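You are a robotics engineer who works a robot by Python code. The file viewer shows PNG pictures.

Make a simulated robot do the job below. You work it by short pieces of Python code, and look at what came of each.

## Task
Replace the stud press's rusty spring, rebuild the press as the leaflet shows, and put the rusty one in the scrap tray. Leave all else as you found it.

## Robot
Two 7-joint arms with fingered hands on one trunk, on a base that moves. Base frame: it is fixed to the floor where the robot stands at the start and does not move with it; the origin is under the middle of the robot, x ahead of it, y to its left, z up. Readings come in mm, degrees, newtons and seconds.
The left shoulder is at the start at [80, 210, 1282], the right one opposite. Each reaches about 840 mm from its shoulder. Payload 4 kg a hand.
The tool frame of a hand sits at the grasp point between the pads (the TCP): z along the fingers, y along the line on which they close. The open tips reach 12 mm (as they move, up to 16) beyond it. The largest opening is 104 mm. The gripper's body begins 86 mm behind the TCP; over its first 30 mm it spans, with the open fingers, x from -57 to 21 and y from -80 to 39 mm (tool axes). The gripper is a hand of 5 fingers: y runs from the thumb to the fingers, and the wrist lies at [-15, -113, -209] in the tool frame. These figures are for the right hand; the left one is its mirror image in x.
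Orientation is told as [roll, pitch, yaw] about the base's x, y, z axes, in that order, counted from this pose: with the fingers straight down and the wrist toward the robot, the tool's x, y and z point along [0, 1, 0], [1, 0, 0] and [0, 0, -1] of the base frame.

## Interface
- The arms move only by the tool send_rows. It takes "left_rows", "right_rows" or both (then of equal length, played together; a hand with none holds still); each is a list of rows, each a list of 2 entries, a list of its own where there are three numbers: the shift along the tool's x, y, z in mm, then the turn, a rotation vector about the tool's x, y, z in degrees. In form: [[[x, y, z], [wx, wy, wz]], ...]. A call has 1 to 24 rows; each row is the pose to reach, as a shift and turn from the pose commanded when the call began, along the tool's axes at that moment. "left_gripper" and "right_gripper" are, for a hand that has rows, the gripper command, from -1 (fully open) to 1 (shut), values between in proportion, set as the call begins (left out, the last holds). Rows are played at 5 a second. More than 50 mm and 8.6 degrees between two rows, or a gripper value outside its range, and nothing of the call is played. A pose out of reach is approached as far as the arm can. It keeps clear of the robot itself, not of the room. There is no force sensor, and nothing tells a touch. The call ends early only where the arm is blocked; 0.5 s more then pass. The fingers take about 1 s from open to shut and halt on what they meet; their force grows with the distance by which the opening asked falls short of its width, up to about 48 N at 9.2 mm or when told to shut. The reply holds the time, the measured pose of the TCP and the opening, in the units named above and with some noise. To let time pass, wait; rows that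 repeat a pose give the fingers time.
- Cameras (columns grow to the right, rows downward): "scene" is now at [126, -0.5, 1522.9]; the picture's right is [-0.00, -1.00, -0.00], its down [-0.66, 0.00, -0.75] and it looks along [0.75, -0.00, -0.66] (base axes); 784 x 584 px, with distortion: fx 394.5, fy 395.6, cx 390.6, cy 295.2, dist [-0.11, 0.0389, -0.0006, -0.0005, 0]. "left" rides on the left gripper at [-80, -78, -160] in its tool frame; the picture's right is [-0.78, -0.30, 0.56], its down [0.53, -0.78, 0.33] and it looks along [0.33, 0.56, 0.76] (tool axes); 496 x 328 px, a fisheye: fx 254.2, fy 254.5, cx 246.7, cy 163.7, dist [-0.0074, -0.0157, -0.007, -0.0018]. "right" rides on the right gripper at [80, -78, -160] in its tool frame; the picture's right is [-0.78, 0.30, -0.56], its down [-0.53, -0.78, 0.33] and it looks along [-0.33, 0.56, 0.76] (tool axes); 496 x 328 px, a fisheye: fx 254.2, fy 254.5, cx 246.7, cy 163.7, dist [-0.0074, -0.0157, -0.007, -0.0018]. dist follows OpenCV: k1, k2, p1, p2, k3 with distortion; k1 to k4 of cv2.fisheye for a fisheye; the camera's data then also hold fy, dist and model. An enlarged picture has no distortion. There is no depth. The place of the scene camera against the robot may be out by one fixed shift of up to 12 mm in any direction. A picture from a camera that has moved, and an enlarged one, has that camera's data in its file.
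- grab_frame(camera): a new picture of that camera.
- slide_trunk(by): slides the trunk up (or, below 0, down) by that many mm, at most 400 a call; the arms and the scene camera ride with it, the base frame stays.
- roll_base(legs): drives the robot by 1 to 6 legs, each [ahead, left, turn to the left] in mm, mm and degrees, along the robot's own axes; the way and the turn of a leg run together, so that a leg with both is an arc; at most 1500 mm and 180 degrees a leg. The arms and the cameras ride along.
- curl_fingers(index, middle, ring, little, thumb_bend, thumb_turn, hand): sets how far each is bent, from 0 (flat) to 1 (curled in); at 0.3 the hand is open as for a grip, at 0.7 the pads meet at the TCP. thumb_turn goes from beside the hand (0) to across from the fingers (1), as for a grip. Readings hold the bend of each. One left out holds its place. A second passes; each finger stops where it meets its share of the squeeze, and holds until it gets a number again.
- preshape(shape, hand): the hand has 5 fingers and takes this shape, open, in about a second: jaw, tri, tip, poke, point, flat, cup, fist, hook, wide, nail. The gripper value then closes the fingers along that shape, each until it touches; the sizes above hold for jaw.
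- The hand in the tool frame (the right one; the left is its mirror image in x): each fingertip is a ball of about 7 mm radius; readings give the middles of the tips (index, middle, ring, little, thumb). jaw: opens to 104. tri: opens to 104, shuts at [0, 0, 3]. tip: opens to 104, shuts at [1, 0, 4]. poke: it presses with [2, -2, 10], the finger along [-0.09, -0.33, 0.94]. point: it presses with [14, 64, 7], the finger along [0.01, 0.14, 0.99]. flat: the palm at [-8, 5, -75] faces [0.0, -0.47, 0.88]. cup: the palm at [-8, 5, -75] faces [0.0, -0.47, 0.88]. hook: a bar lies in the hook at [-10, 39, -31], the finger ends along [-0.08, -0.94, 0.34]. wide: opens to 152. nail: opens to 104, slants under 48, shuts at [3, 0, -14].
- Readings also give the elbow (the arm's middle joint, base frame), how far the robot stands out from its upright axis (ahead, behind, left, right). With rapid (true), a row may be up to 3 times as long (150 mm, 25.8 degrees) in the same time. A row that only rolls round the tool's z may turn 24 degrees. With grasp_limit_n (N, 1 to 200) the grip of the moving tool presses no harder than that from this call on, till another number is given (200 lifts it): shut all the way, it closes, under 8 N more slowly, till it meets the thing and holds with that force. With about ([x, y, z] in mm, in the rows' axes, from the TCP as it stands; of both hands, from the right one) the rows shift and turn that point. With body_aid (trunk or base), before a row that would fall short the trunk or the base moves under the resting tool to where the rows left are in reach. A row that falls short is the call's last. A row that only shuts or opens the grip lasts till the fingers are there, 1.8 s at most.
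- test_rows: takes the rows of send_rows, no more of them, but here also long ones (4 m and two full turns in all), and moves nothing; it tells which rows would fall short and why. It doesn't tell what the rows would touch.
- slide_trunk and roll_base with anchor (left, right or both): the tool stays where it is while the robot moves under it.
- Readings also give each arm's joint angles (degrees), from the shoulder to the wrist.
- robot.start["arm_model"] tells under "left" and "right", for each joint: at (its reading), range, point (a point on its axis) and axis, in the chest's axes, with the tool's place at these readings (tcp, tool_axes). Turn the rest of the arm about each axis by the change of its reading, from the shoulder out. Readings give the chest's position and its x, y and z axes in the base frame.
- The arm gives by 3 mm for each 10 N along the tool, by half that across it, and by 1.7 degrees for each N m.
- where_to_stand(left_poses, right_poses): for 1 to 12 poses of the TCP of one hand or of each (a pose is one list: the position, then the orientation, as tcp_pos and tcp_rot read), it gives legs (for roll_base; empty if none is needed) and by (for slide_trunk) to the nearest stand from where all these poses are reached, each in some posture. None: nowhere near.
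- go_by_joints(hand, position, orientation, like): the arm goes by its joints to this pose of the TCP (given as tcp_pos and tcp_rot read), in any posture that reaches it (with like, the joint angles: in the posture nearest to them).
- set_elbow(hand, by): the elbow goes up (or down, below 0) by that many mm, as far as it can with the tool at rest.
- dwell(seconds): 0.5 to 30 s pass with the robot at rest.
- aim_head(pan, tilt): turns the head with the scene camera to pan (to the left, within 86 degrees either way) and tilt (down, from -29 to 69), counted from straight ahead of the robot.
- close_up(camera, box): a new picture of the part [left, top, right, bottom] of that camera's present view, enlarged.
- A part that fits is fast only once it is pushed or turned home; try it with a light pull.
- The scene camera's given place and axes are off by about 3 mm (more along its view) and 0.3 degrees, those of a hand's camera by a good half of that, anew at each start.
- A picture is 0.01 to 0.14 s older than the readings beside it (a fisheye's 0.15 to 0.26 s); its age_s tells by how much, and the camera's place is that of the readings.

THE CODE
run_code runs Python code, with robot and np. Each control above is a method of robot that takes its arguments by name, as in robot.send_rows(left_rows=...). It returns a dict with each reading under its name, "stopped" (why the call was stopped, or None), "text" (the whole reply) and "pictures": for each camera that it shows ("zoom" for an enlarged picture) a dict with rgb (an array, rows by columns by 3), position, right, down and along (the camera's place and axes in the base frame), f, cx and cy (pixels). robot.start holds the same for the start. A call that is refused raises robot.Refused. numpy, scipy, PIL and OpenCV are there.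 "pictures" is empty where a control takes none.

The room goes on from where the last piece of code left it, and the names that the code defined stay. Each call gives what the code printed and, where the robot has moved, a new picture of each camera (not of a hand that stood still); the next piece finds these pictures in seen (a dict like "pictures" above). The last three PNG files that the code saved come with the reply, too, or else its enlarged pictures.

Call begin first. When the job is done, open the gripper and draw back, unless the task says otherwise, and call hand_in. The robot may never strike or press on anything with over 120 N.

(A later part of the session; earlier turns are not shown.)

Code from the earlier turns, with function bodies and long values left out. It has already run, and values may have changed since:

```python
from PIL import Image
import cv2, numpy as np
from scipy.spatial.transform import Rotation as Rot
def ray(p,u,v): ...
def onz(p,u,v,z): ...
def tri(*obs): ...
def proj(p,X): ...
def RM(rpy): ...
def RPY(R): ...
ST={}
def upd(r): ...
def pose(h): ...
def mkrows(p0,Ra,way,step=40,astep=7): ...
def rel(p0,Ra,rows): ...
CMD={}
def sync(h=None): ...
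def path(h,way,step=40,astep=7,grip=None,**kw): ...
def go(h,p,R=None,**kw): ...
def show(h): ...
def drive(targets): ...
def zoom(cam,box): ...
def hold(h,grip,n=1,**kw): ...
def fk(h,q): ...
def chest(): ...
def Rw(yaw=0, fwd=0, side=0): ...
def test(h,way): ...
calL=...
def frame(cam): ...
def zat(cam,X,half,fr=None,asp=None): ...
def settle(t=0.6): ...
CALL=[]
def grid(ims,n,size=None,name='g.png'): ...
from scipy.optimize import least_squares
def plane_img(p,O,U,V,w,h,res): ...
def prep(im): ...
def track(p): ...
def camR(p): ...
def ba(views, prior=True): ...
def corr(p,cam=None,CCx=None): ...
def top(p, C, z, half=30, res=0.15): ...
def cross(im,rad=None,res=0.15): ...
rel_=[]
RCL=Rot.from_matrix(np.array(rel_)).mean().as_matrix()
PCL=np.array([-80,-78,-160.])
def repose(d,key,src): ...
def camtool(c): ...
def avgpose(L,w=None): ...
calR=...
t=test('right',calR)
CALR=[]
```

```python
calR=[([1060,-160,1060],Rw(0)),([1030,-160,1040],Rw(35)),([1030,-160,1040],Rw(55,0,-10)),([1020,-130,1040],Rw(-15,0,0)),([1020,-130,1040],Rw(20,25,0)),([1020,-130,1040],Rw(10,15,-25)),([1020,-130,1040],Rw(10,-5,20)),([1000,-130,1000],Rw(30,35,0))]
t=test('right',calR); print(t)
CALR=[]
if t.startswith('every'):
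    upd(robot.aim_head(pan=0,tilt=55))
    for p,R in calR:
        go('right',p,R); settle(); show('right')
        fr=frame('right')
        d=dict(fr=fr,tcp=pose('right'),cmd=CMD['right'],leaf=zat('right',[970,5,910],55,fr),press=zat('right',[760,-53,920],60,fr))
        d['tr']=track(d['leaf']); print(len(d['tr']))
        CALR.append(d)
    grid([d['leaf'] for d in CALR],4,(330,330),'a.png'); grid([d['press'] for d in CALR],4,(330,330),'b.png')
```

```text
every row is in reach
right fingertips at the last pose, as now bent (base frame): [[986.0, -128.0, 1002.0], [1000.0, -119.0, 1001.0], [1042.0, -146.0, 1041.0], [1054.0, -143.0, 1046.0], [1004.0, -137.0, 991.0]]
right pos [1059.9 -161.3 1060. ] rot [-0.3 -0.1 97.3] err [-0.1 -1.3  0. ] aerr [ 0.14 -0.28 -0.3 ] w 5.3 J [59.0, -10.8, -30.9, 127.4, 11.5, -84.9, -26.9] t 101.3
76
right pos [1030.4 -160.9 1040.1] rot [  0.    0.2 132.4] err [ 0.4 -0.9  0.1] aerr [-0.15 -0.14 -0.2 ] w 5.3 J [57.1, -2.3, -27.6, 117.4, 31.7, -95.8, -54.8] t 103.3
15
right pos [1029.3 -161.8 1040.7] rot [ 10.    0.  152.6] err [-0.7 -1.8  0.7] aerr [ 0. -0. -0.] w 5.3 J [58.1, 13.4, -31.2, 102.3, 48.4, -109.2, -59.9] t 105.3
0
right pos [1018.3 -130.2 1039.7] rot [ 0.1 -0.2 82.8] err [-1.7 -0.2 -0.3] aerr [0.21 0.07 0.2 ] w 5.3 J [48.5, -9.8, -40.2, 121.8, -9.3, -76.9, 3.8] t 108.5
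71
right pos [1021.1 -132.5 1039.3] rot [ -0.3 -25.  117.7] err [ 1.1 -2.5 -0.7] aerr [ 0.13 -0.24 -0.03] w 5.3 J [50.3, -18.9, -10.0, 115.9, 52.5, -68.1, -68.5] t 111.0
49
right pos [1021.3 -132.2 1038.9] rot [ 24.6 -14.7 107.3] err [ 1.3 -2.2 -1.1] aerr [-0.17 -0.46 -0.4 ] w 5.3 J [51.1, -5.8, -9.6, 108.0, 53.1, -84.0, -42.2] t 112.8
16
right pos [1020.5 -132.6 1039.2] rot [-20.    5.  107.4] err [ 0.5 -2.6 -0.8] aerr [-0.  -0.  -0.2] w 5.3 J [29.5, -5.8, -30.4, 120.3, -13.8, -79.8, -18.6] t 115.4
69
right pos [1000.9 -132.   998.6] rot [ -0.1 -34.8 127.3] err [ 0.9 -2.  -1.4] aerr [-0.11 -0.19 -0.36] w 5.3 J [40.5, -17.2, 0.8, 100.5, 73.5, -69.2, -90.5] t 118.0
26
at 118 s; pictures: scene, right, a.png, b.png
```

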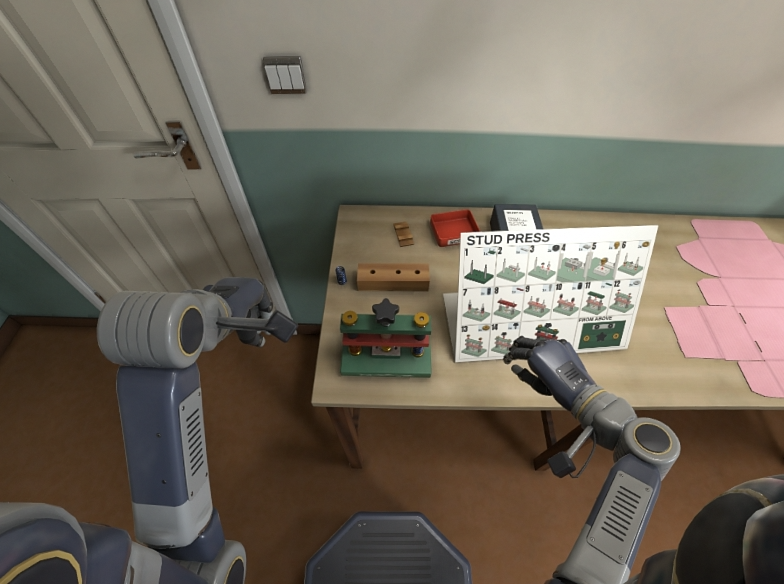

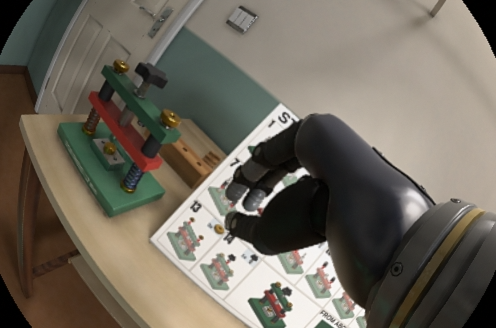

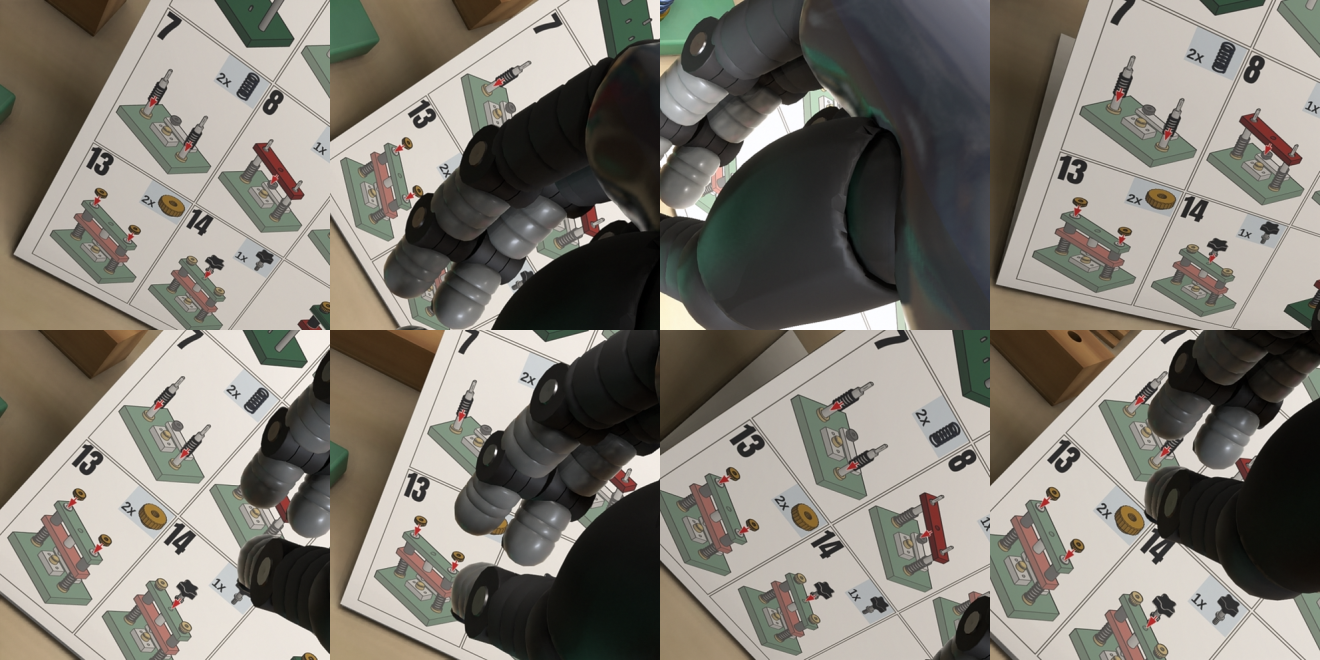

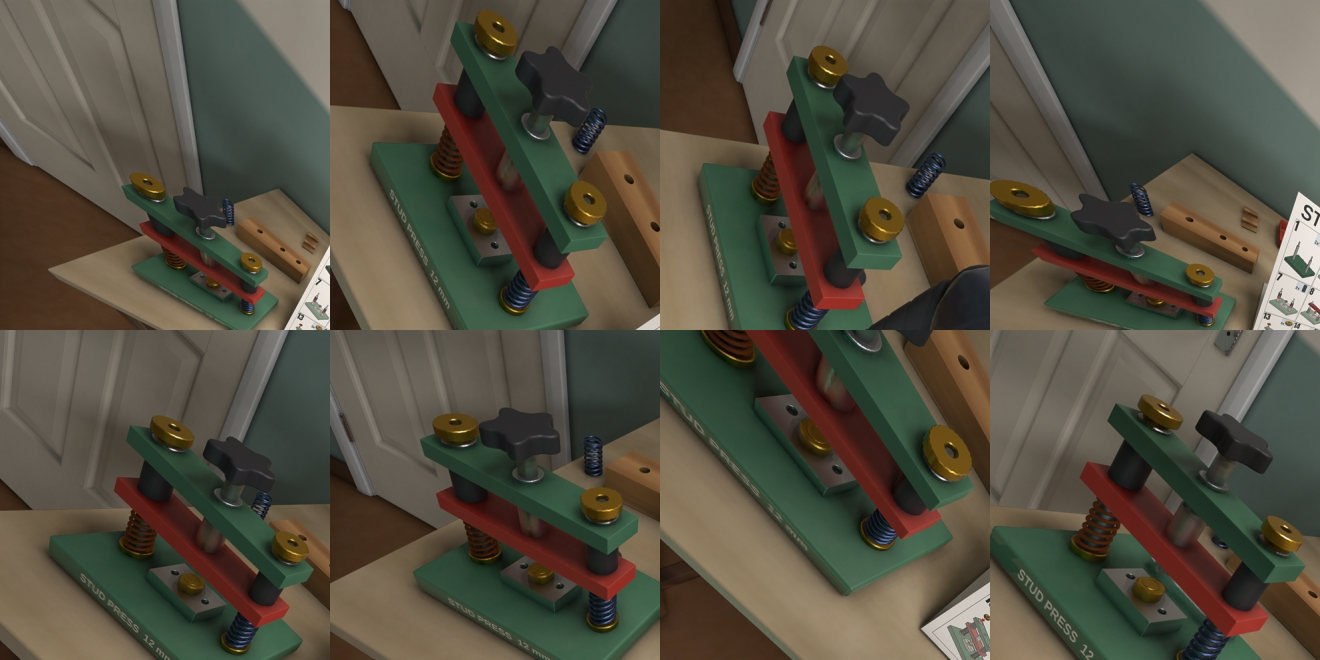

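```python
PC={'left':PCL,'right':np.array([80,-78,-160.])}
RC={'left':RCL,'right':Rot.from_matrix(np.array([d['cmd'][1].T@camR(d['leaf']) for d in CALR])).mean().as_matrix()}
def fuse(c,h,cmd,tcp,w=(0.5,1,1)):
    Rt=camR(c)@RC[h].T
    return avgpose([cmd,tcp,(c['position']-tcp[1]@PC[h],Rt)],w)
def rep(c,h,tool):
    c=dict(c); c['position']=tool[0]+tool[1]@PC[h]; c['right'],c['down'],c['along']=(tool[1]@RC[h]).T; return c
views=[]
for h,L in(('left',CALL),('right',CALR)):
    for d in L:
        d['tool']=fuse(d['leaf'],h,d['cmd'],d['tcp'])
        c=rep(d['leaf'],h,d['tool']); Q=camR(c)@camR(d['leaf']).T
        if len(d['tr'])>10: views.append((h,c,{i:Q@v for i,v in d['tr'].items()}))
go('right',[1100,-200,1040],Rw(20,20)); settle()
sc=zat('scene',[990,10,930],66); tr_=track(sc); print(len(tr_)); views.append(('scene',sc,tr_))
CC=ba(views)
def fix(c,h,cmd=None,tcp=None,w=(0.5,1,1)):
    if h=='scene': q=corr(c,'scene'); q['cam']=h; return q
    tool=fuse(c,h,cmd or CMD[h],tcp or pose(h),w); q=corr(rep(c,h,tool),h); q['tool']=tool; q['cam']=h; return q
def shot(h,X,half,w=(0.5,1,1)): return fix(zat(h,X,half),h,w=w)
def level(p,X,half,n=700,up=np.array([0,0,1.]),res=None):
    # virtual upright camera looking at X; half = half width in mm at X
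    X=np.array(X,float); a=X-p['position']; D=np.linalg.norm(a); a/=D
    r=np.cross(a,up); r/=np.linalg.norm(r); dn=np.cross(a,r); s=2*half/n
    im,_=plane_img(p,X-r*half-dn*half,r,dn,n,n,s)
    return dict(rgb=im,position=p['position'],right=r,down=dn,along=a,f=D/s,cx=n/2,cy=n/2,cam=p.get('cam'),tool=p.get('tool'))
def save(p,name): Image.fromarray(p['rgb'] if isinstance(p,dict) else p).save(name)
for h,L in(('left',CALL),('right',CALR)):
    for d in L: d['pc']=fix(d['press'],h,d['cmd'],d['tcp'])
ims=[level(d['pc'],[760,-53,920],120,600) for d in (CALR[7],CALR[5],CALL[5],CALL[1])]
LV4=ims
grid(ims,2,None,'a.png')
```

```text
134
left [-2.23  0.92 -4.96 -0.12 -0.07  0.16] +- [0.41 0.6  0.38 0.06 0.06 0.06]
right [ 0.9   1.56  0.5  -0.01 -0.27  0.08] +- [0.88 1.03 0.45 0.14 0.12 0.06]
scene [ 5.85 -2.07  0.19  0.07  0.07  0.02] +- [3.19 3.45 3.03 0.23 0.22 0.14]
left 150 mean [0.02 0.11 0.03] rms 0.18
left 85 mean [-0.11  0.07  0.03] rms 0.15
left 126 mean [0.46 0.   0.16] rms 0.49
left 126 mean [-0.27 -0.15 -0.29] rms 0.44
left 138 mean [-0.06  0.15  0.07] rms 0.2
left 136 mean [-0.27 -0.19 -0.39] rms 0.52
left 124 mean [ 0.29 -0.02  0.09] rms 0.33
left 56 mean [-0.12  0.07 -0.01] rms 0.15
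right 76 mean [-0.4   0.05 -0.  ] rms 0.44
right 15 mean [0.22 0.1  0.06] rms 0.26
right 71 mean [0.29 0.07 0.19] rms 0.39
right 49 mean [-0.05 -0.42 -0.49] rms 0.67
right 16 mean [-0.13  0.12  0.27] rms 0.32
right 69 mean [ 0.36 -0.04  0.02] rms 0.4
right 26 mean [-0.15  0.15  0.21] rms 0.32
scene 134 mean [0. 0. 0.] rms 0.06
at 120 s; pictures: scene, right, a.png
```

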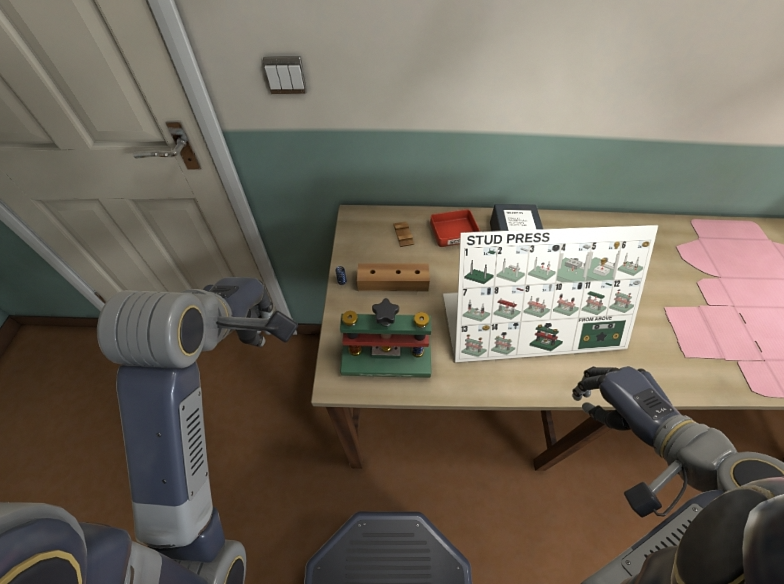

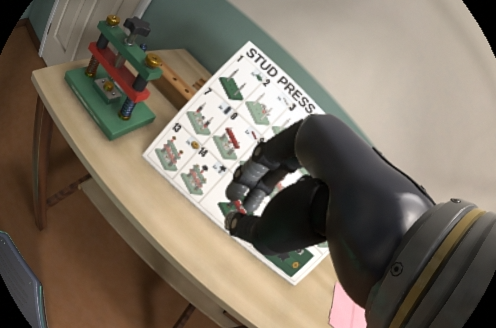

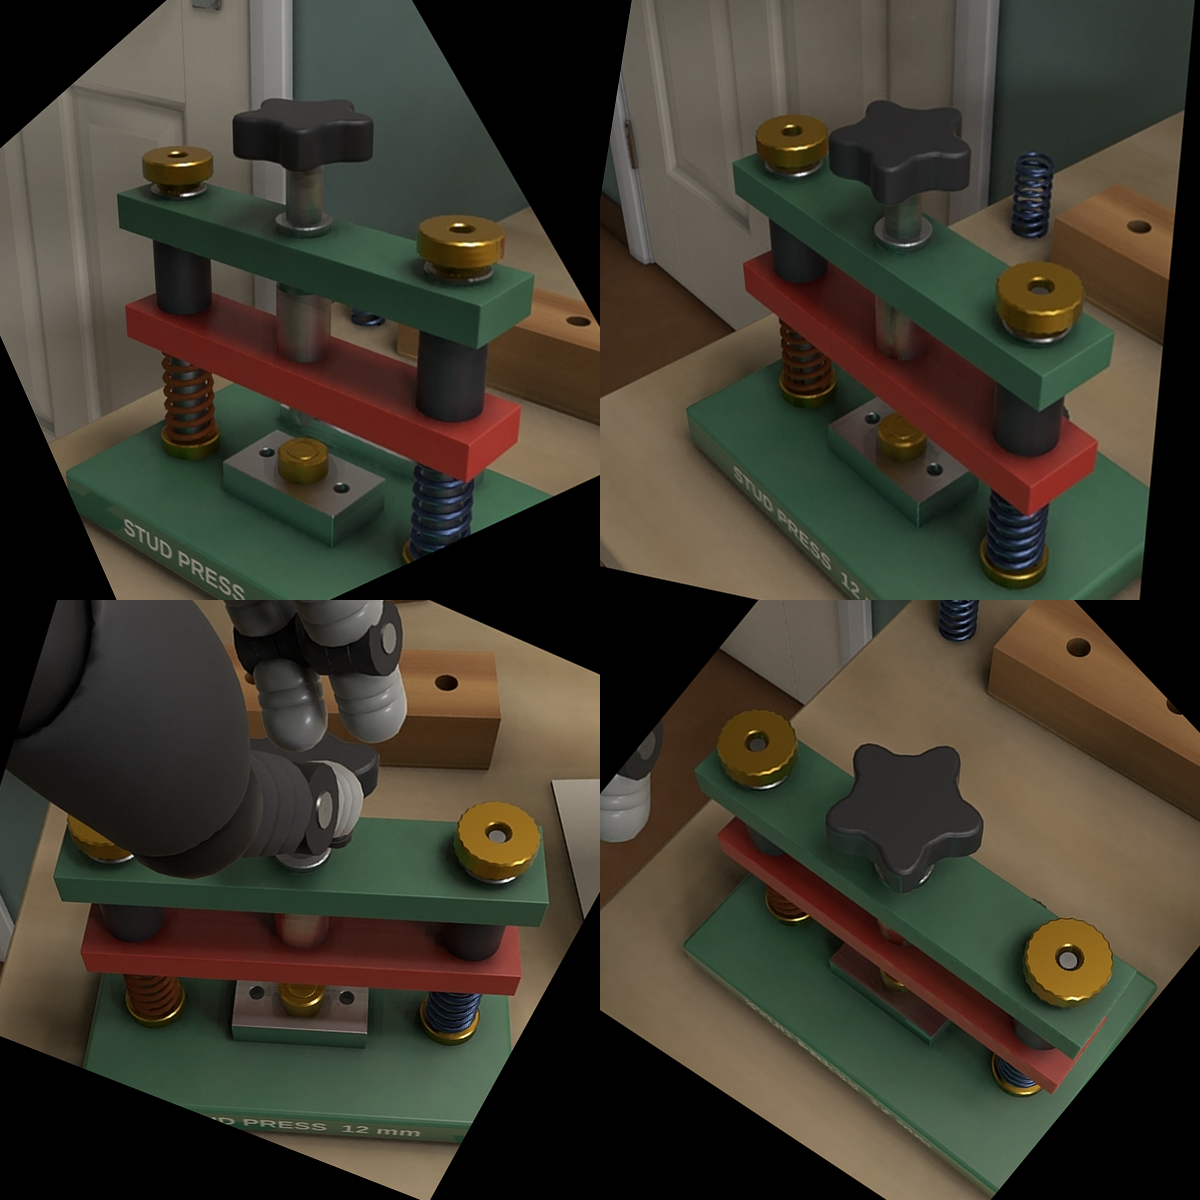

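```python
def T4(*uv):
    obs=[]
    for u,v in uv:
        i=int(u//600)+2*int(v//600); obs.append((LV4[i],u%600,v%600))
    return tri(*obs)
FT=dict(nutL=[(177,154),(791.5,130),(757,743)],nutR=[(462,229),(1041,286),(497,833),(1068.5,958.5)],
topFL=[(118,195),(733,164),(53,876),(695,769)],topFR=[(478,307),(1040,378),(548,903),(1080,1043)],topFRlow=[(477,346),(1037,413),(545,925),(1076,1058)],topBR=[(533,273),(1113,336),(544,826),(1136,964)],
redFL=[(127,306),(744,262),(81,951),(718,837)],redFR=[(467,446),(1030,487),(521,974),(1057,1083)],redFRlow=[(466,481),(1028,517),(519,995),(1054,1094)],
knob=[(303,113),(901,131),(905,805)],knobcollar=[(304,222),(903,232)],blockhole=[(578,321),(1139,227)],die=[(303,452),(902,429)])
for k,v in FT.items(): print(k,T4(*v))
def circfit(p,C,z,r0,half=None,res=0.1,sign=0,angs=None):
    # fit a circle to the strongest radial edge near radius r0 in plane z
    C=np.array(C[:2],float); g=p['rgb'].astype(np.float32)
    for it,w in enumerate((2.5,1.2)):
        th=np.radians(np.arange(0,360,4) if angs is None else angs); rr=np.arange(r0-w,r0+w,0.05)
        X=np.stack([C[0]+np.outer(np.cos(th),rr),C[1]+np.outer(np.sin(th),rr),np.full((len(th),len(rr)),z)],-1)
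        q=proj(p,X.reshape(-1,3)).astype(np.float32).reshape(len(th),len(rr),2)
        im=cv2.remap(g,q[...,0],q[...,1],cv2.INTER_LINEAR); im=cv2.GaussianBlur(im,(9,1),2)
        gr=np.linalg.norm(np.gradient(im,axis=1),axis=2); j=gr.argmax(1)
        P=X[np.arange(len(th)),j,:2]
        s=least_squares(lambda x:np.linalg.norm(P-x[:2],axis=1)-x[2],[*C,r0],loss='cauchy',f_scale=0.15)
        C=s.x[:2]; r0=s.x[2]
    return s.x
grid([cross(top(d['pc'],(828.5,-44.5),968,22),[14.5]) for d in CALL[:3]+CALL[4:]+CALR[1:2]]+[cross(top(d['pc'],(691,-61.5),968,22),[14.5]) for d in CALL[1:5]+CALL[6:]+CALR[1:3]],4,None,'a.png')
```

```text
nutL (array([691.98, -61.  , 967.64]), [0.2, 0.4, 0.3])
nutR (array([830.35, -42.91, 966.5 ]), [0.2, 0.2, 0.4, 0.5])
topFL (array([672.25, -79.37, 948.55]), [0.3, 0.7, 0.5, 0.3])
topFR (array([851.52, -57.89, 949.15]), [0.5, 1.0, 0.8, 0.9])
topFRlow (array([853.14, -58.72, 935.77]), [0.6, 1.5, 1.0, 1.2])
topBR (array([847.71, -22.45, 949.55]), [0.7, 1.8, 1.5, 1.8])
redFL (array([673.6 , -80.12, 897.28]), [0.6, 0.6, 0.8, 0.9])
redFR (array([851.76, -57.88, 897.03]), [0.9, 0.5, 1.2, 0.2])
redFRlow (array([853.34, -58.86, 883.5 ]), [0.8, 0.6, 0.8, 0.9])
knob (array([761.63, -53.04, 996.45]), [0.5, 0.8, 0.5])
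knobcollar (array([761.59, -52.54, 953.4 ]), [0.1, 0.1])
blockhole (array([799.8 ,  57.37, 911.03]), [24.4, 24.4])
die (array([761.19, -52.56, 849.14]), [0.2, 0.2])
at 120 s; pictures: a.png
```

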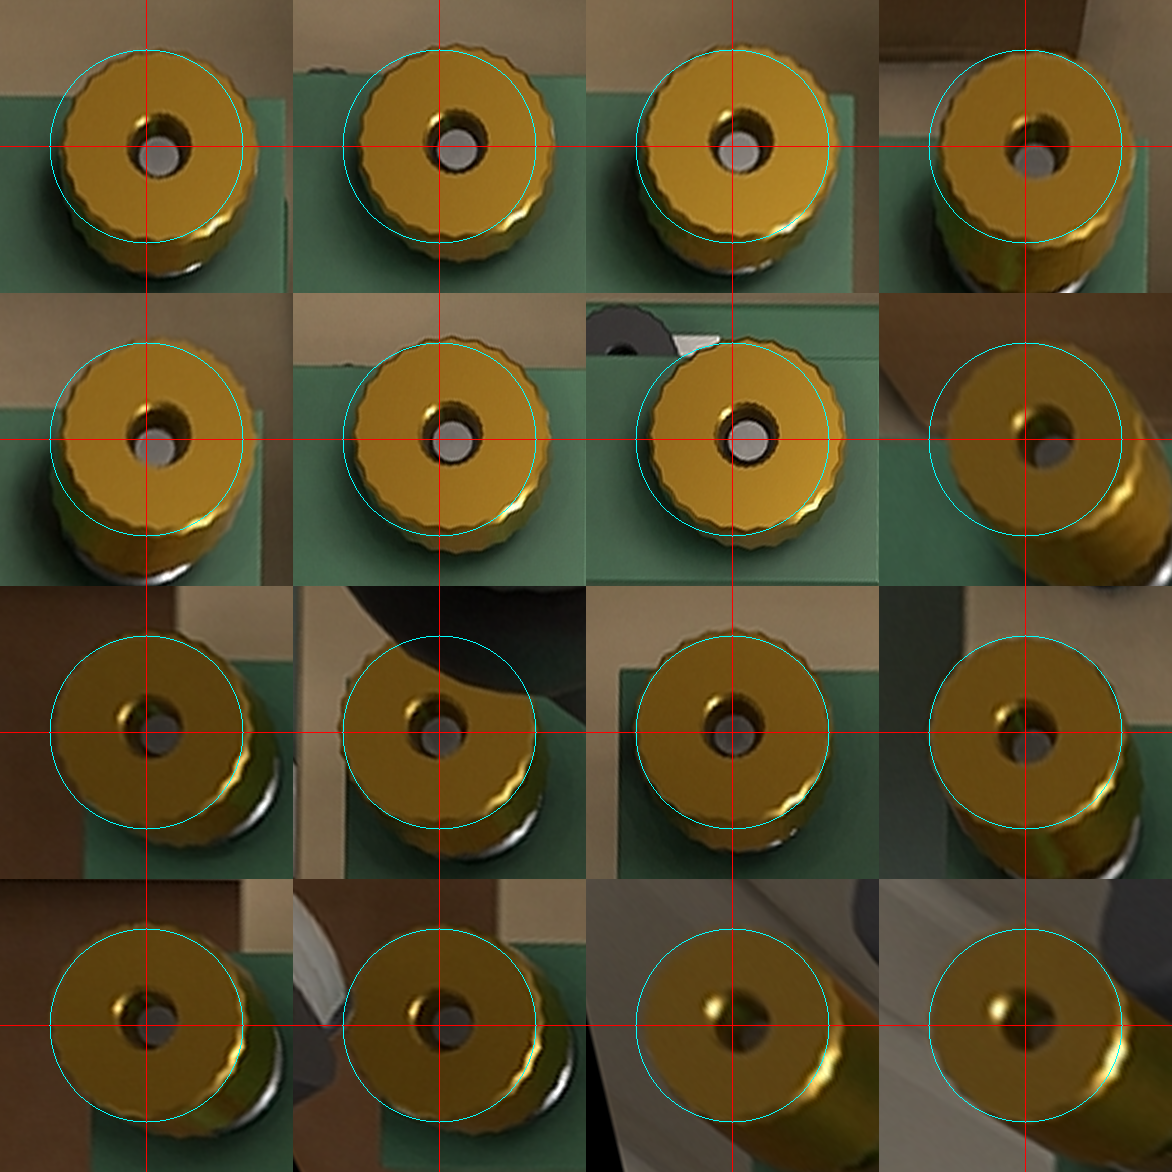

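```python
HD=97.3
TU=np.array([np.cos(np.radians(HD-90)),np.sin(np.radians(HD-90)),0]); TV=np.array([-TU[1],TU[0],0]); Z=np.array([0,0,1.])
PCN=np.array([761.1,-52.3,0]); 
def W(u,v,z): return PCN+TU*u+TV*v+Z*z
def UV(X): X=np.array(X,float); d=X-PCN; return np.array([d@TU,d@TV,X[2]])
print('leg',onz(seen['scene'],357,465,0))
go('right',[1120,-230,1080],Rw(20,10))
drive([(775,-510,ST['robot x, y, heading'][2])])
print(ST['stands out'],ST['chest position'])
settle(); sync()
way=[(W(-130,60,1090),Rw(-20))]
print(test('left',way+[(W(-60,130,1060),Rw(-20)),(W(-60,130,1060),Rw(-70))]))
```

```text
leg [ 645.59 -155.04    0.  ]
[773.2, -510.1, 98.4]
[448.0, 270.0, 278.0, 441.0] [772.7, -508.2, 1402.7]
every row is in reach
left fingertips at the last pose, as now bent (base frame): [[697.0, 66.0, 1056.0], [690.0, 82.0, 1056.0], [668.0, 89.0, 1115.0], [661.0, 99.0, 1122.0], [676.0, 65.0, 1057.0]]
at 123 s; pictures: scene, right, left
```

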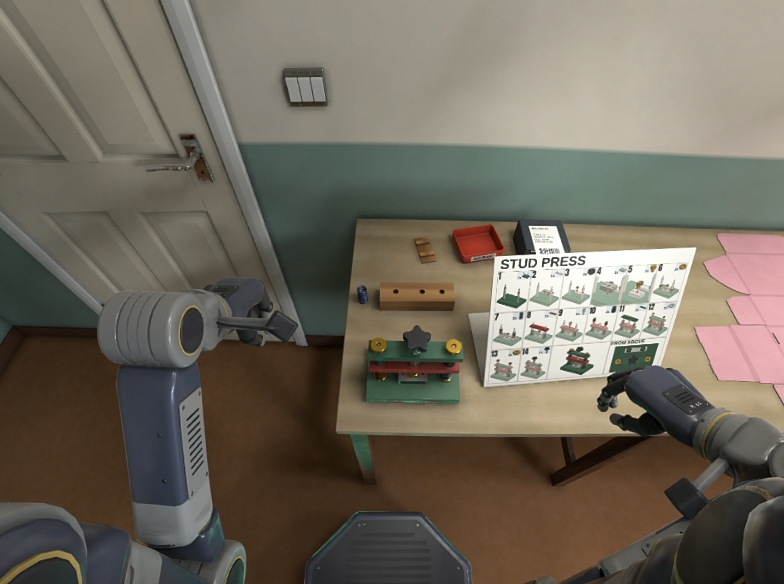

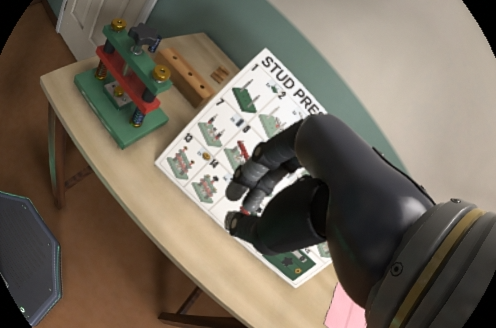

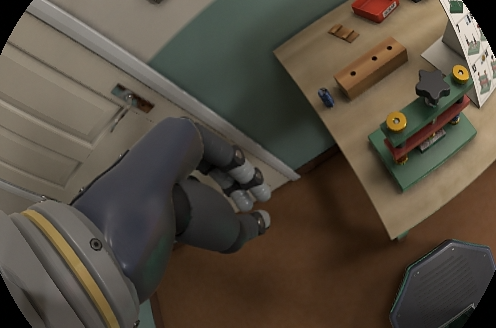

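```python
SV=[]
for p,R in [(W(-150,60,1080),Rw(-10)),(W(-90,150,1040),Rw(-20)),(W(-120,200,1000),Rw(-75))]:
    go('left',p,R); settle(); show('left')
    SV.append(dict(block=shot('left',W(0,200,850),65),spr=shot('left',W(-125,200,825),25),rack=shot('left',W(35,375,810),25)))
BV=[level(d['block'],W(0,200,840),110,600) for d in SV]
grid(BV,3,None,'a.png')
SPV=[level(d['spr'],W(-125,200,825),40,400) for d in SV]+[level(d['rack'],W(35,375,810),55,400) for d in SV]
grid(SPV,3,None,'b.png')
```

```text
left pos [ 604.4  -11.6 1079.7] rot [ 0.1  0.1 87.2] err [-0.29  0.25 -0.3 ] aerr [-0.1  0.1 -0.1] w 3.6 J [-7.3, 22.3, -7.5, 99.4, 0.3, -84.5, 4.2] t 124.9
left pos [ 653.1   84.9 1041.1] rot [-0.2 -0.1 77.5] err [ 0.33 -0.15  1.1 ] aerr [ 0.05 -0.22  0.2 ] w 3.6 J [-10.5, 36.7, -8.9, 69.9, 6.8, -69.1, -1.7] t 126.5
left pos [617.2 132.8 999.3] rot [-0.2  0.1 22.5] err [ 0.54  1.97 -0.7 ] aerr [-0.22  0.02  0.2 ] w 3.6 J [-3.4, 70.4, -5.9, 2.0, 44.9, -65.6, -86.9] t 129.4
at 129 s; pictures: scene, left, a.png, b.png
```

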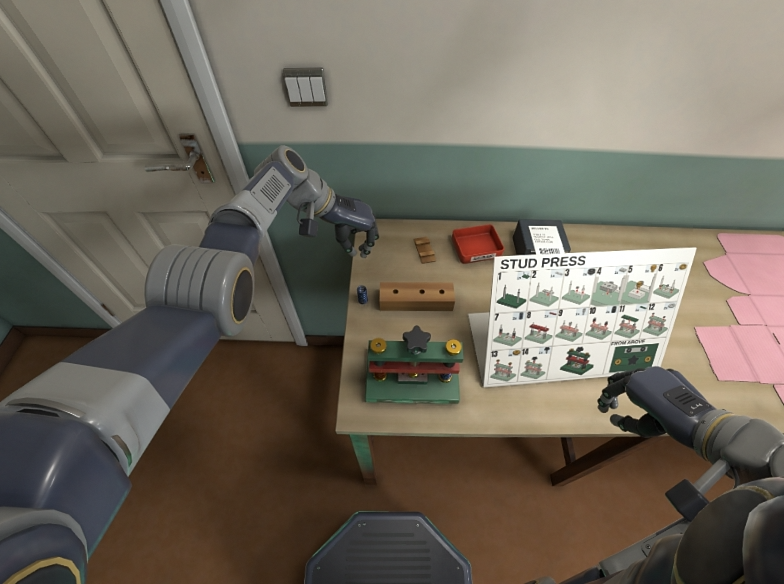

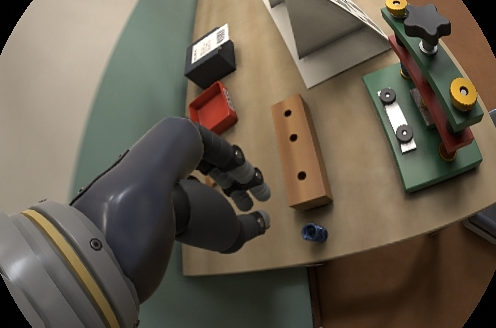

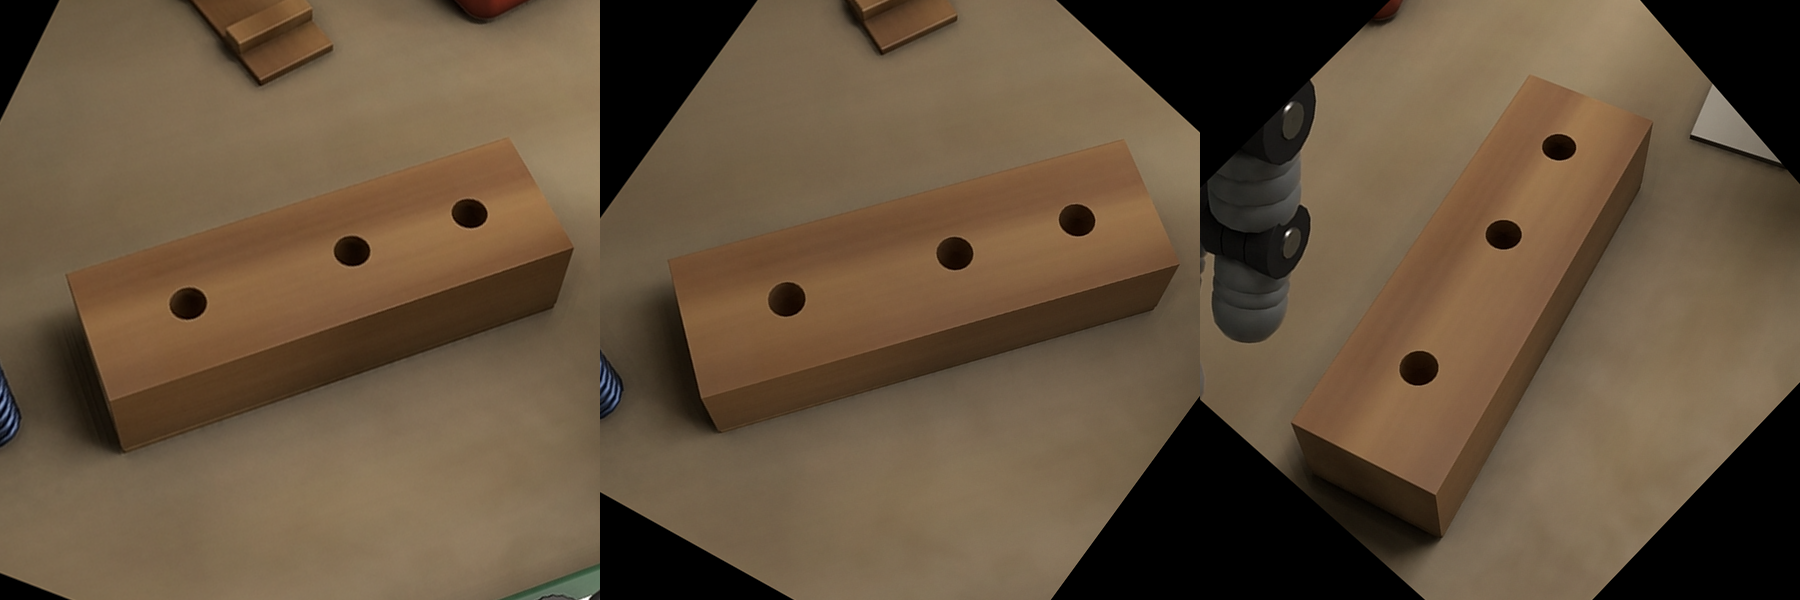

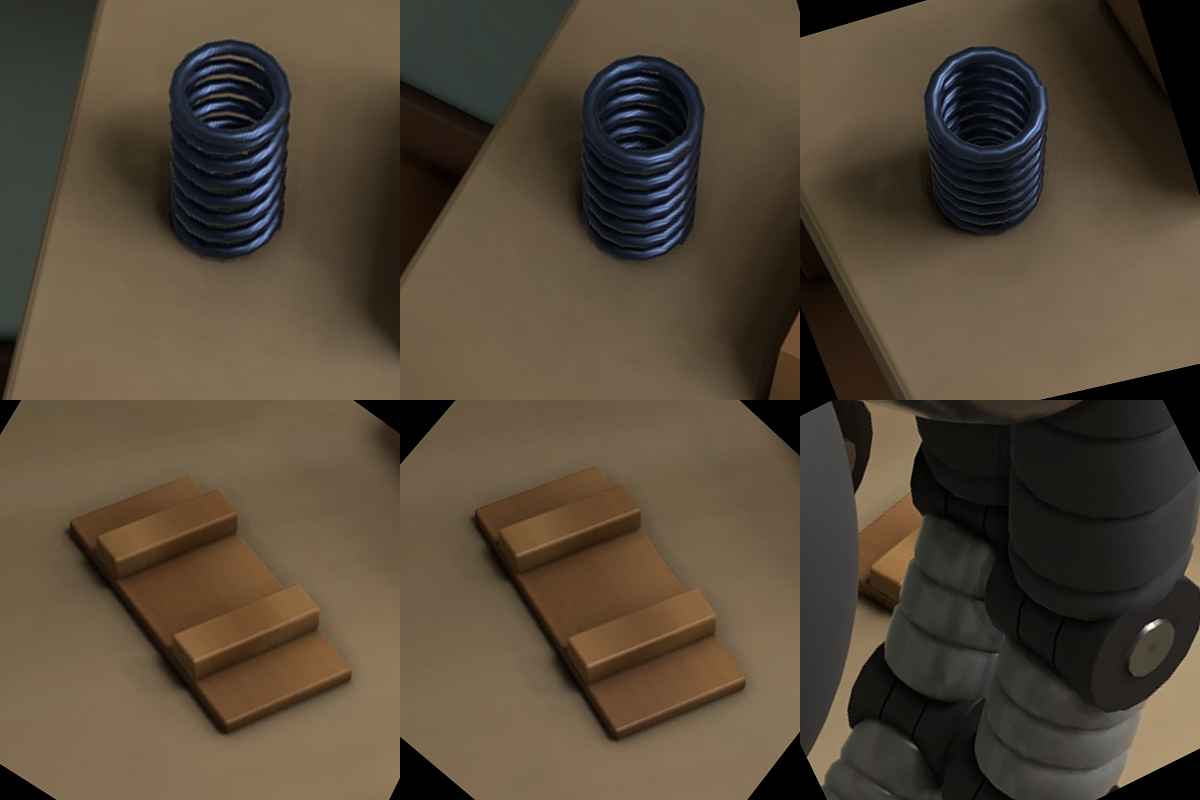

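```python
def TG(V,n,s,*uv):
    X,e=tri(*[(V[int(u//s)+n*int(v//s)],u%s,v%s) for u,v in uv]); return UV(X),e
for k,v in dict(h1=[(188,303),(786.5,299),(1418.5,368)],h2=[(352,251),(955,253),(1503.5,234.5)],h3=[(469.5,213),(1077,220),(1559,147)],FL=[(108,402),(700,398),(1437,493)],FLlow=[(123,451),(719,432),(1440,538)],BL=[(66,274),(668,261),(1292,422)],FR=[(573,248),(1179,265),(1652,121)],FRlow=[(553,308),(1152,310),(1640,188)]).items(): print(k,TG(BV,3,600,*v))
print('spr top',TG(SPV,3,400,(230,92),(643,111),(986,99)))
print('spr bot',TG(SPV,3,400,(227,211),(639,208),(988,181)))
for k,v in dict(rib1=[(246,622),(642,623)],rib2=[(167,524),(570,518)],c=[(226,731),(617,739)]).items(): print(k,TG(SPV,3,400,*v))
go('left',W(-120,60,1070),Rw(-30)); settle(); show('left')
```

```text
h1 (array([-39.71, 210.68, 843.22]), [0.4, 0.4, 0.2])
h2 (array([ 24.69, 211.68, 842.93]), [0.3, 0.3, 0.1])
h3 (array([ 72.78, 212.32, 843.13]), [0.3, 0.4, 0.2])
FL (array([-77.51, 181.1 , 845.52]), [0.2, 0.2, 0.4])
FLlow (array([-77.43, 182.47, 801.07]), [0.6, 0.5, 0.3])
BL (array([-78.15, 237.22, 844.3 ]), [0.5, 0.6, 0.3])
FR (array([102.9 , 184.82, 842.78]), [0.1, 0.6, 0.7])
FRlow (array([102.2 , 184.71, 800.  ]), [0.3, 0.5, 0.3])
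spr top (array([-121.36,  211.84,  848.06]), [0.2, 0.7, 0.6])
spr bot (array([-121.56,  211.59,  801.45]), [0.4, 0.3, 0.1])
rib1 (array([ 45.03, 365.87, 807.68]), [0.4, 0.4])
rib2 (array([ 33.3 , 403.16, 813.79]), [0.3, 0.3])
c (array([ 29.17, 331.29, 805.35]), [0.1, 0.1])
left pos [ 633.9   -8.  1069.3] rot [ 0.  -0.2 67.3] err [-0.55  0.03 -0.7 ] aerr [ 0.18 -0.08 -0.  ] w 3.6 J [-4.3, 23.9, -9.7, 94.8, 14.0, -82.3, -13.9] t 132.1
at 132 s; pictures: scene, left
```

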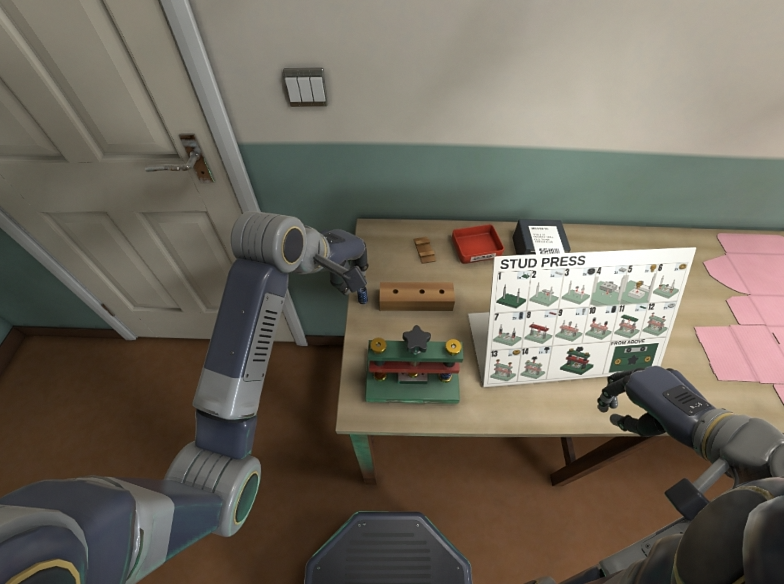

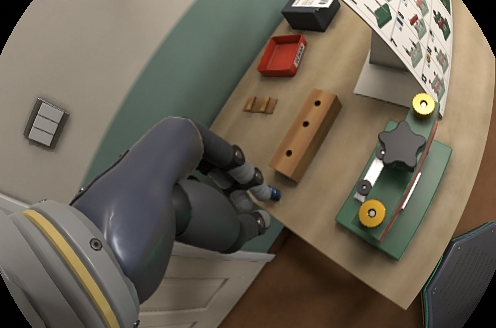

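```python
p=shot('left',W(0,0,975),70)
grid([cross(top(p,W(-70,0,0),967.2,30),[14.5]),cross(top(p,W(0,0,0),996.7,30),[19,26]),cross(top(p,W(70,0,0),967.2,30),[14.5])],3,None,'a.png')
for nm,X in (('knob',W(0,0,992)),('nutL',W(-70,0,965)),('nutR',W(70,0,965))):
    for lo,hi in((-110,0),(0,36),(0,50),(0,72)):
        t=test('left',[(X,Rw(-30)),(X,Rw(lo)),(X,Rw(hi))]); print(nm,lo,hi,t.split('\n')[0][:230])
print(test('left',[(W(-40,211,1000),Rw(-30)),(W(-40,211,890),Rw(-30))]))
```

```text
knob -110 0 every row is in reach
knob 0 36 every row is in reach
knob 0 50 every row is in reach
knob 0 72 every row is in reach
nutL -110 0 every row is in reach
nutL 0 36 every row is in reach
nutL 0 50 every row is in reach
nutL 0 72 every row is in reach
nutR -110 0 every row is in reach
nutR 0 36 every row is in reach
nutR 0 50 every row is in reach
nutR 0 72 every row is in reach
left hand would fall short: row 2 (row 2: joint 4 at its end (1 is at the shoulder); short by 8.0 mm and 0.0 degrees; the last pose is in reach with the trunk moved by -150.0 mm; with body_aid the robot looks for a place from which the rows are in reach)
left fingertips at the last pose, as now bent (base frame): [[707.0, 157.0, 886.0], [690.0, 165.0, 886.0], [669.0, 156.0, 945.0], [658.0, 159.0, 952.0], [691.0, 143.0, 887.0]]
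at 132 s; pictures: scene, a.png
```

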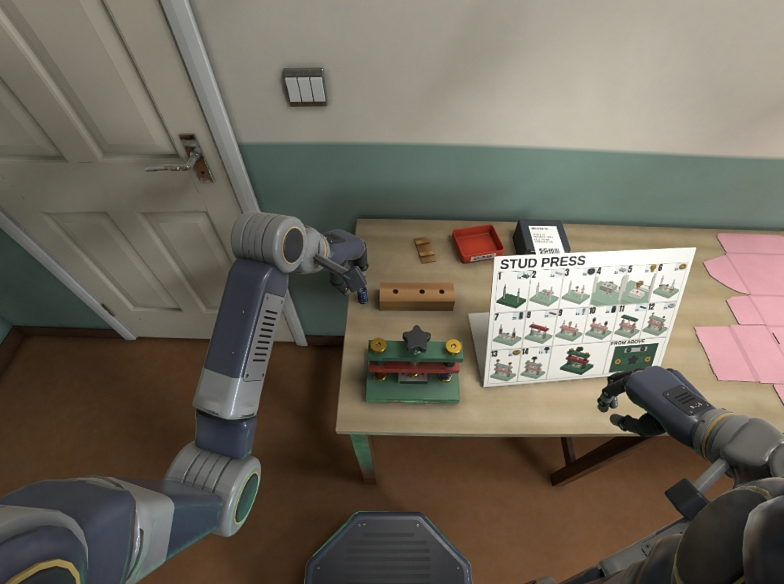

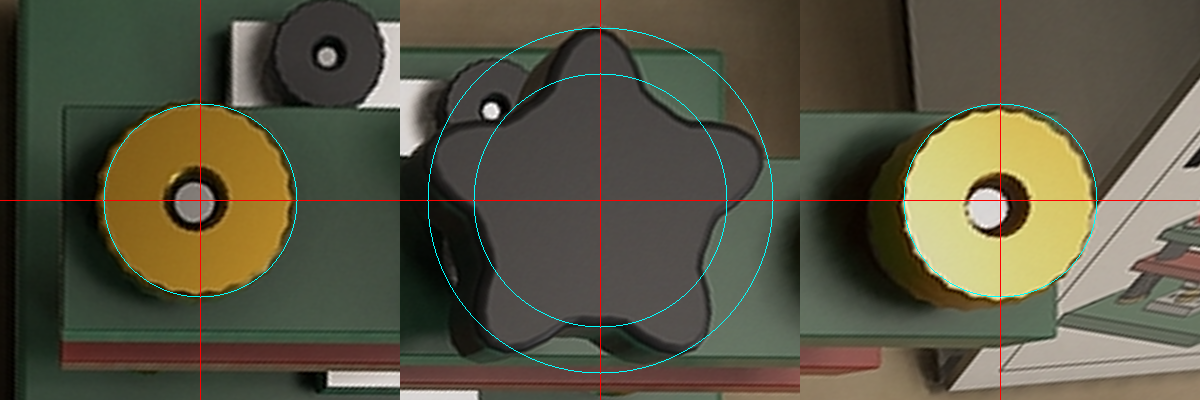

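```python
OBS=(W(250,-100,950),Rw(30,50))
t=test('right',[OBS]); print(t)
if t.startswith('every'):
    go('right',*OBS); show('right')
def g4w(w): return float(np.clip(1-2*w/103.,-1,1))
go('left',W(0,0,1060),Rw(-72),grip=g4w(75)); 
go('left',W(0,0,1025),step=15); settle(); show('left'); print(ST['left_fingertips'])
def look(X,half=60,hl=45,hr=30,hs=None,name='a.png',n=600,cams=('left','right','scene')):
    V=[]
    for h in cams:
        fr=frame(h); D=np.linalg.norm(np.array(X)-fr['position'])
        hp=max(half*1.25/D*fr['f'],{'scene':30}.get(h,20))
        if h=='scene': hp*=1.35
        V.append(level(fix(zat(h,X,min(hp,160),fr),h),X,half,n))
    grid(V,len(V),None,name); return V
V=look(W(0,0,1000),70)
```

```text
every row is in reach
right fingertips at the last pose, as now bent (base frame): [[1008.0, -118.0, 956.0], [1022.0, -109.0, 955.0], [1069.0, -142.0, 980.0], [1082.0, -141.0, 984.0], [1024.0, -124.0, 940.0]]
right pos [1020.4 -120.9  950.3] rot [  0.2 -50.2 127.3] err [-1.38 -1.18  0.3 ] aerr [0.08 0.22 0.15] w 5.3 J [46.3, -6.4, 21.1, 71.0, 86.9, -95.5, -115.4] t 133.8
left pos [ 761.  -51. 1025.] rot [ 0.2  0.1 25.6] err [-0.1  1.3  0. ] aerr [0.14 0.18 0.3 ] w 77.6 J [-10.7, 26.1, -17.2, 83.2, 32.9, -80.6, -42.2] t 137.7
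[[-8.7, 45.2, 3.5], [9.7, 44.9, 4.6], [25.4, -7.5, -55.4], [37.0, -8.5, -62.6], [-0.9, -46.1, 2.7]]
at 138 s; pictures: scene, right, left, a.png
```

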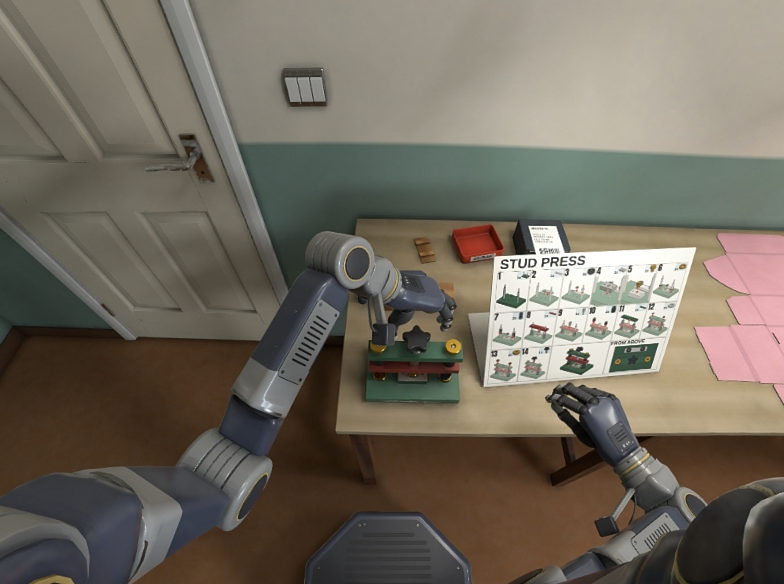

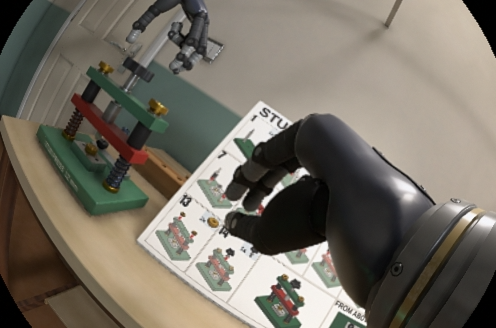

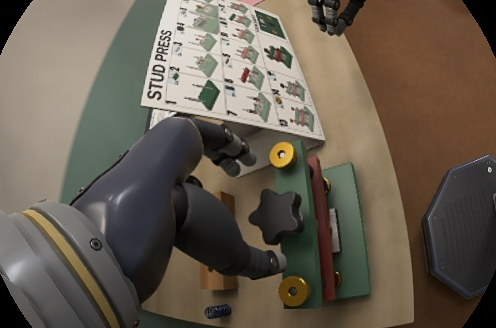

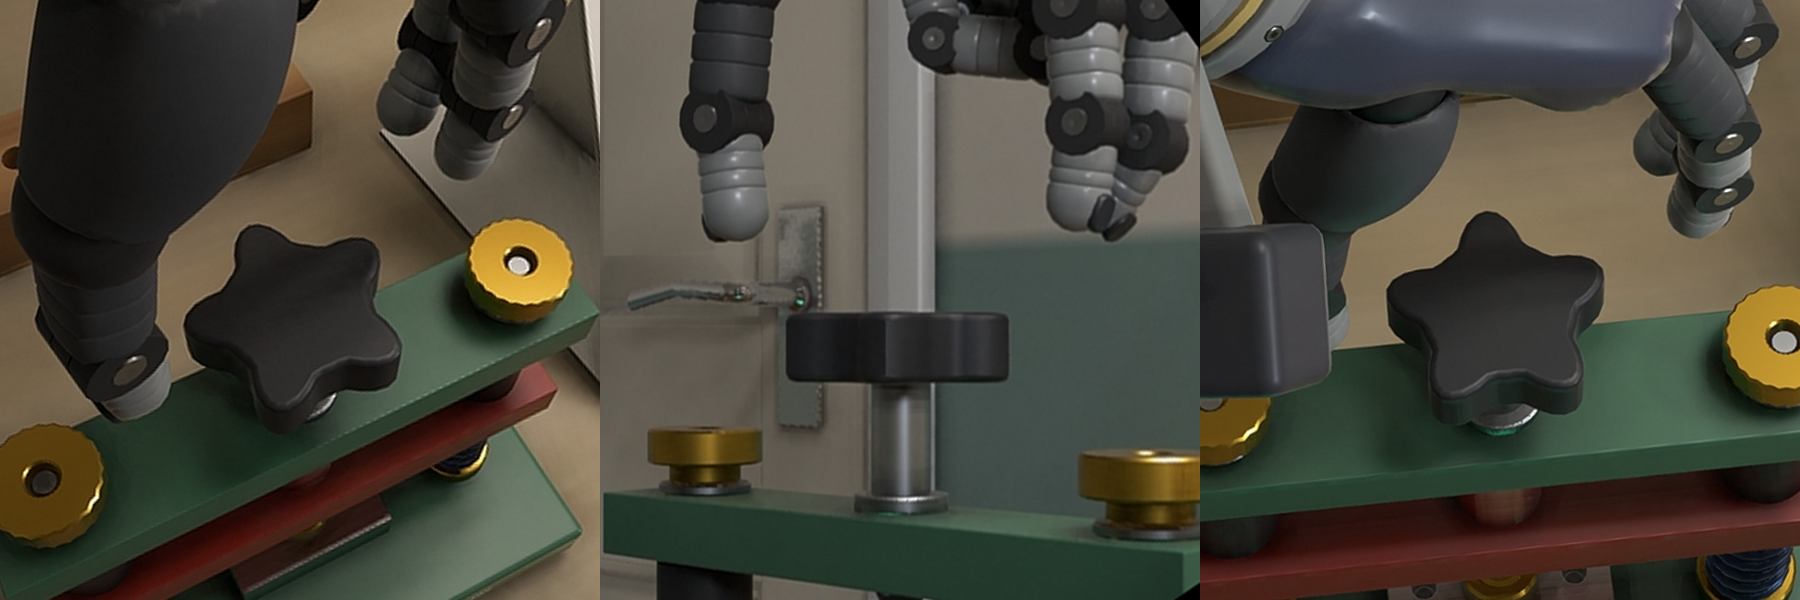

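```python
def around(C,yaw,off=(0,0)):
    R=Rw(yaw); return np.array(C,float)+R[:,0]*off[0]+R[:,1]*off[1],R
def tips(h='left'):
    t=np.array(ST[h+'_fingertips']); return t[[0,1,4]].tolist()
go('left',*around(W(0,0,992),-72,(0,2)),step=10); settle(); show('left')
hold('left',1,4,grasp_limit_n=15); settle(); show('left'); print(tips())
V=look(W(0,0,985),60)
```

```text
left pos [762.8 -51.6 993.1] rot [ 0.2  0.1 25.6] err [-0.11 -0.15  1.1 ] aerr [0.14 0.18 0.3 ] w 77.6 J [-10.8, 24.0, -17.4, 79.3, 32.9, -75.5, -45.1] t 139.5
left pos [763.2 -51.2 993. ] rot [ 0.2  0.  25.6] err [0.29 0.25 1.  ] aerr [0.18 0.09 0.3 ] w 38.1 J [-10.8, 24.0, -17.3, 79.3, 32.9, -75.4, -45.1] t 142.6
[[-8.3, 24.8, 4.3], [9.2, 24.2, 3.8], [0.1, -30.8, 3.4]]
at 143 s; pictures: scene, left, a.png
```

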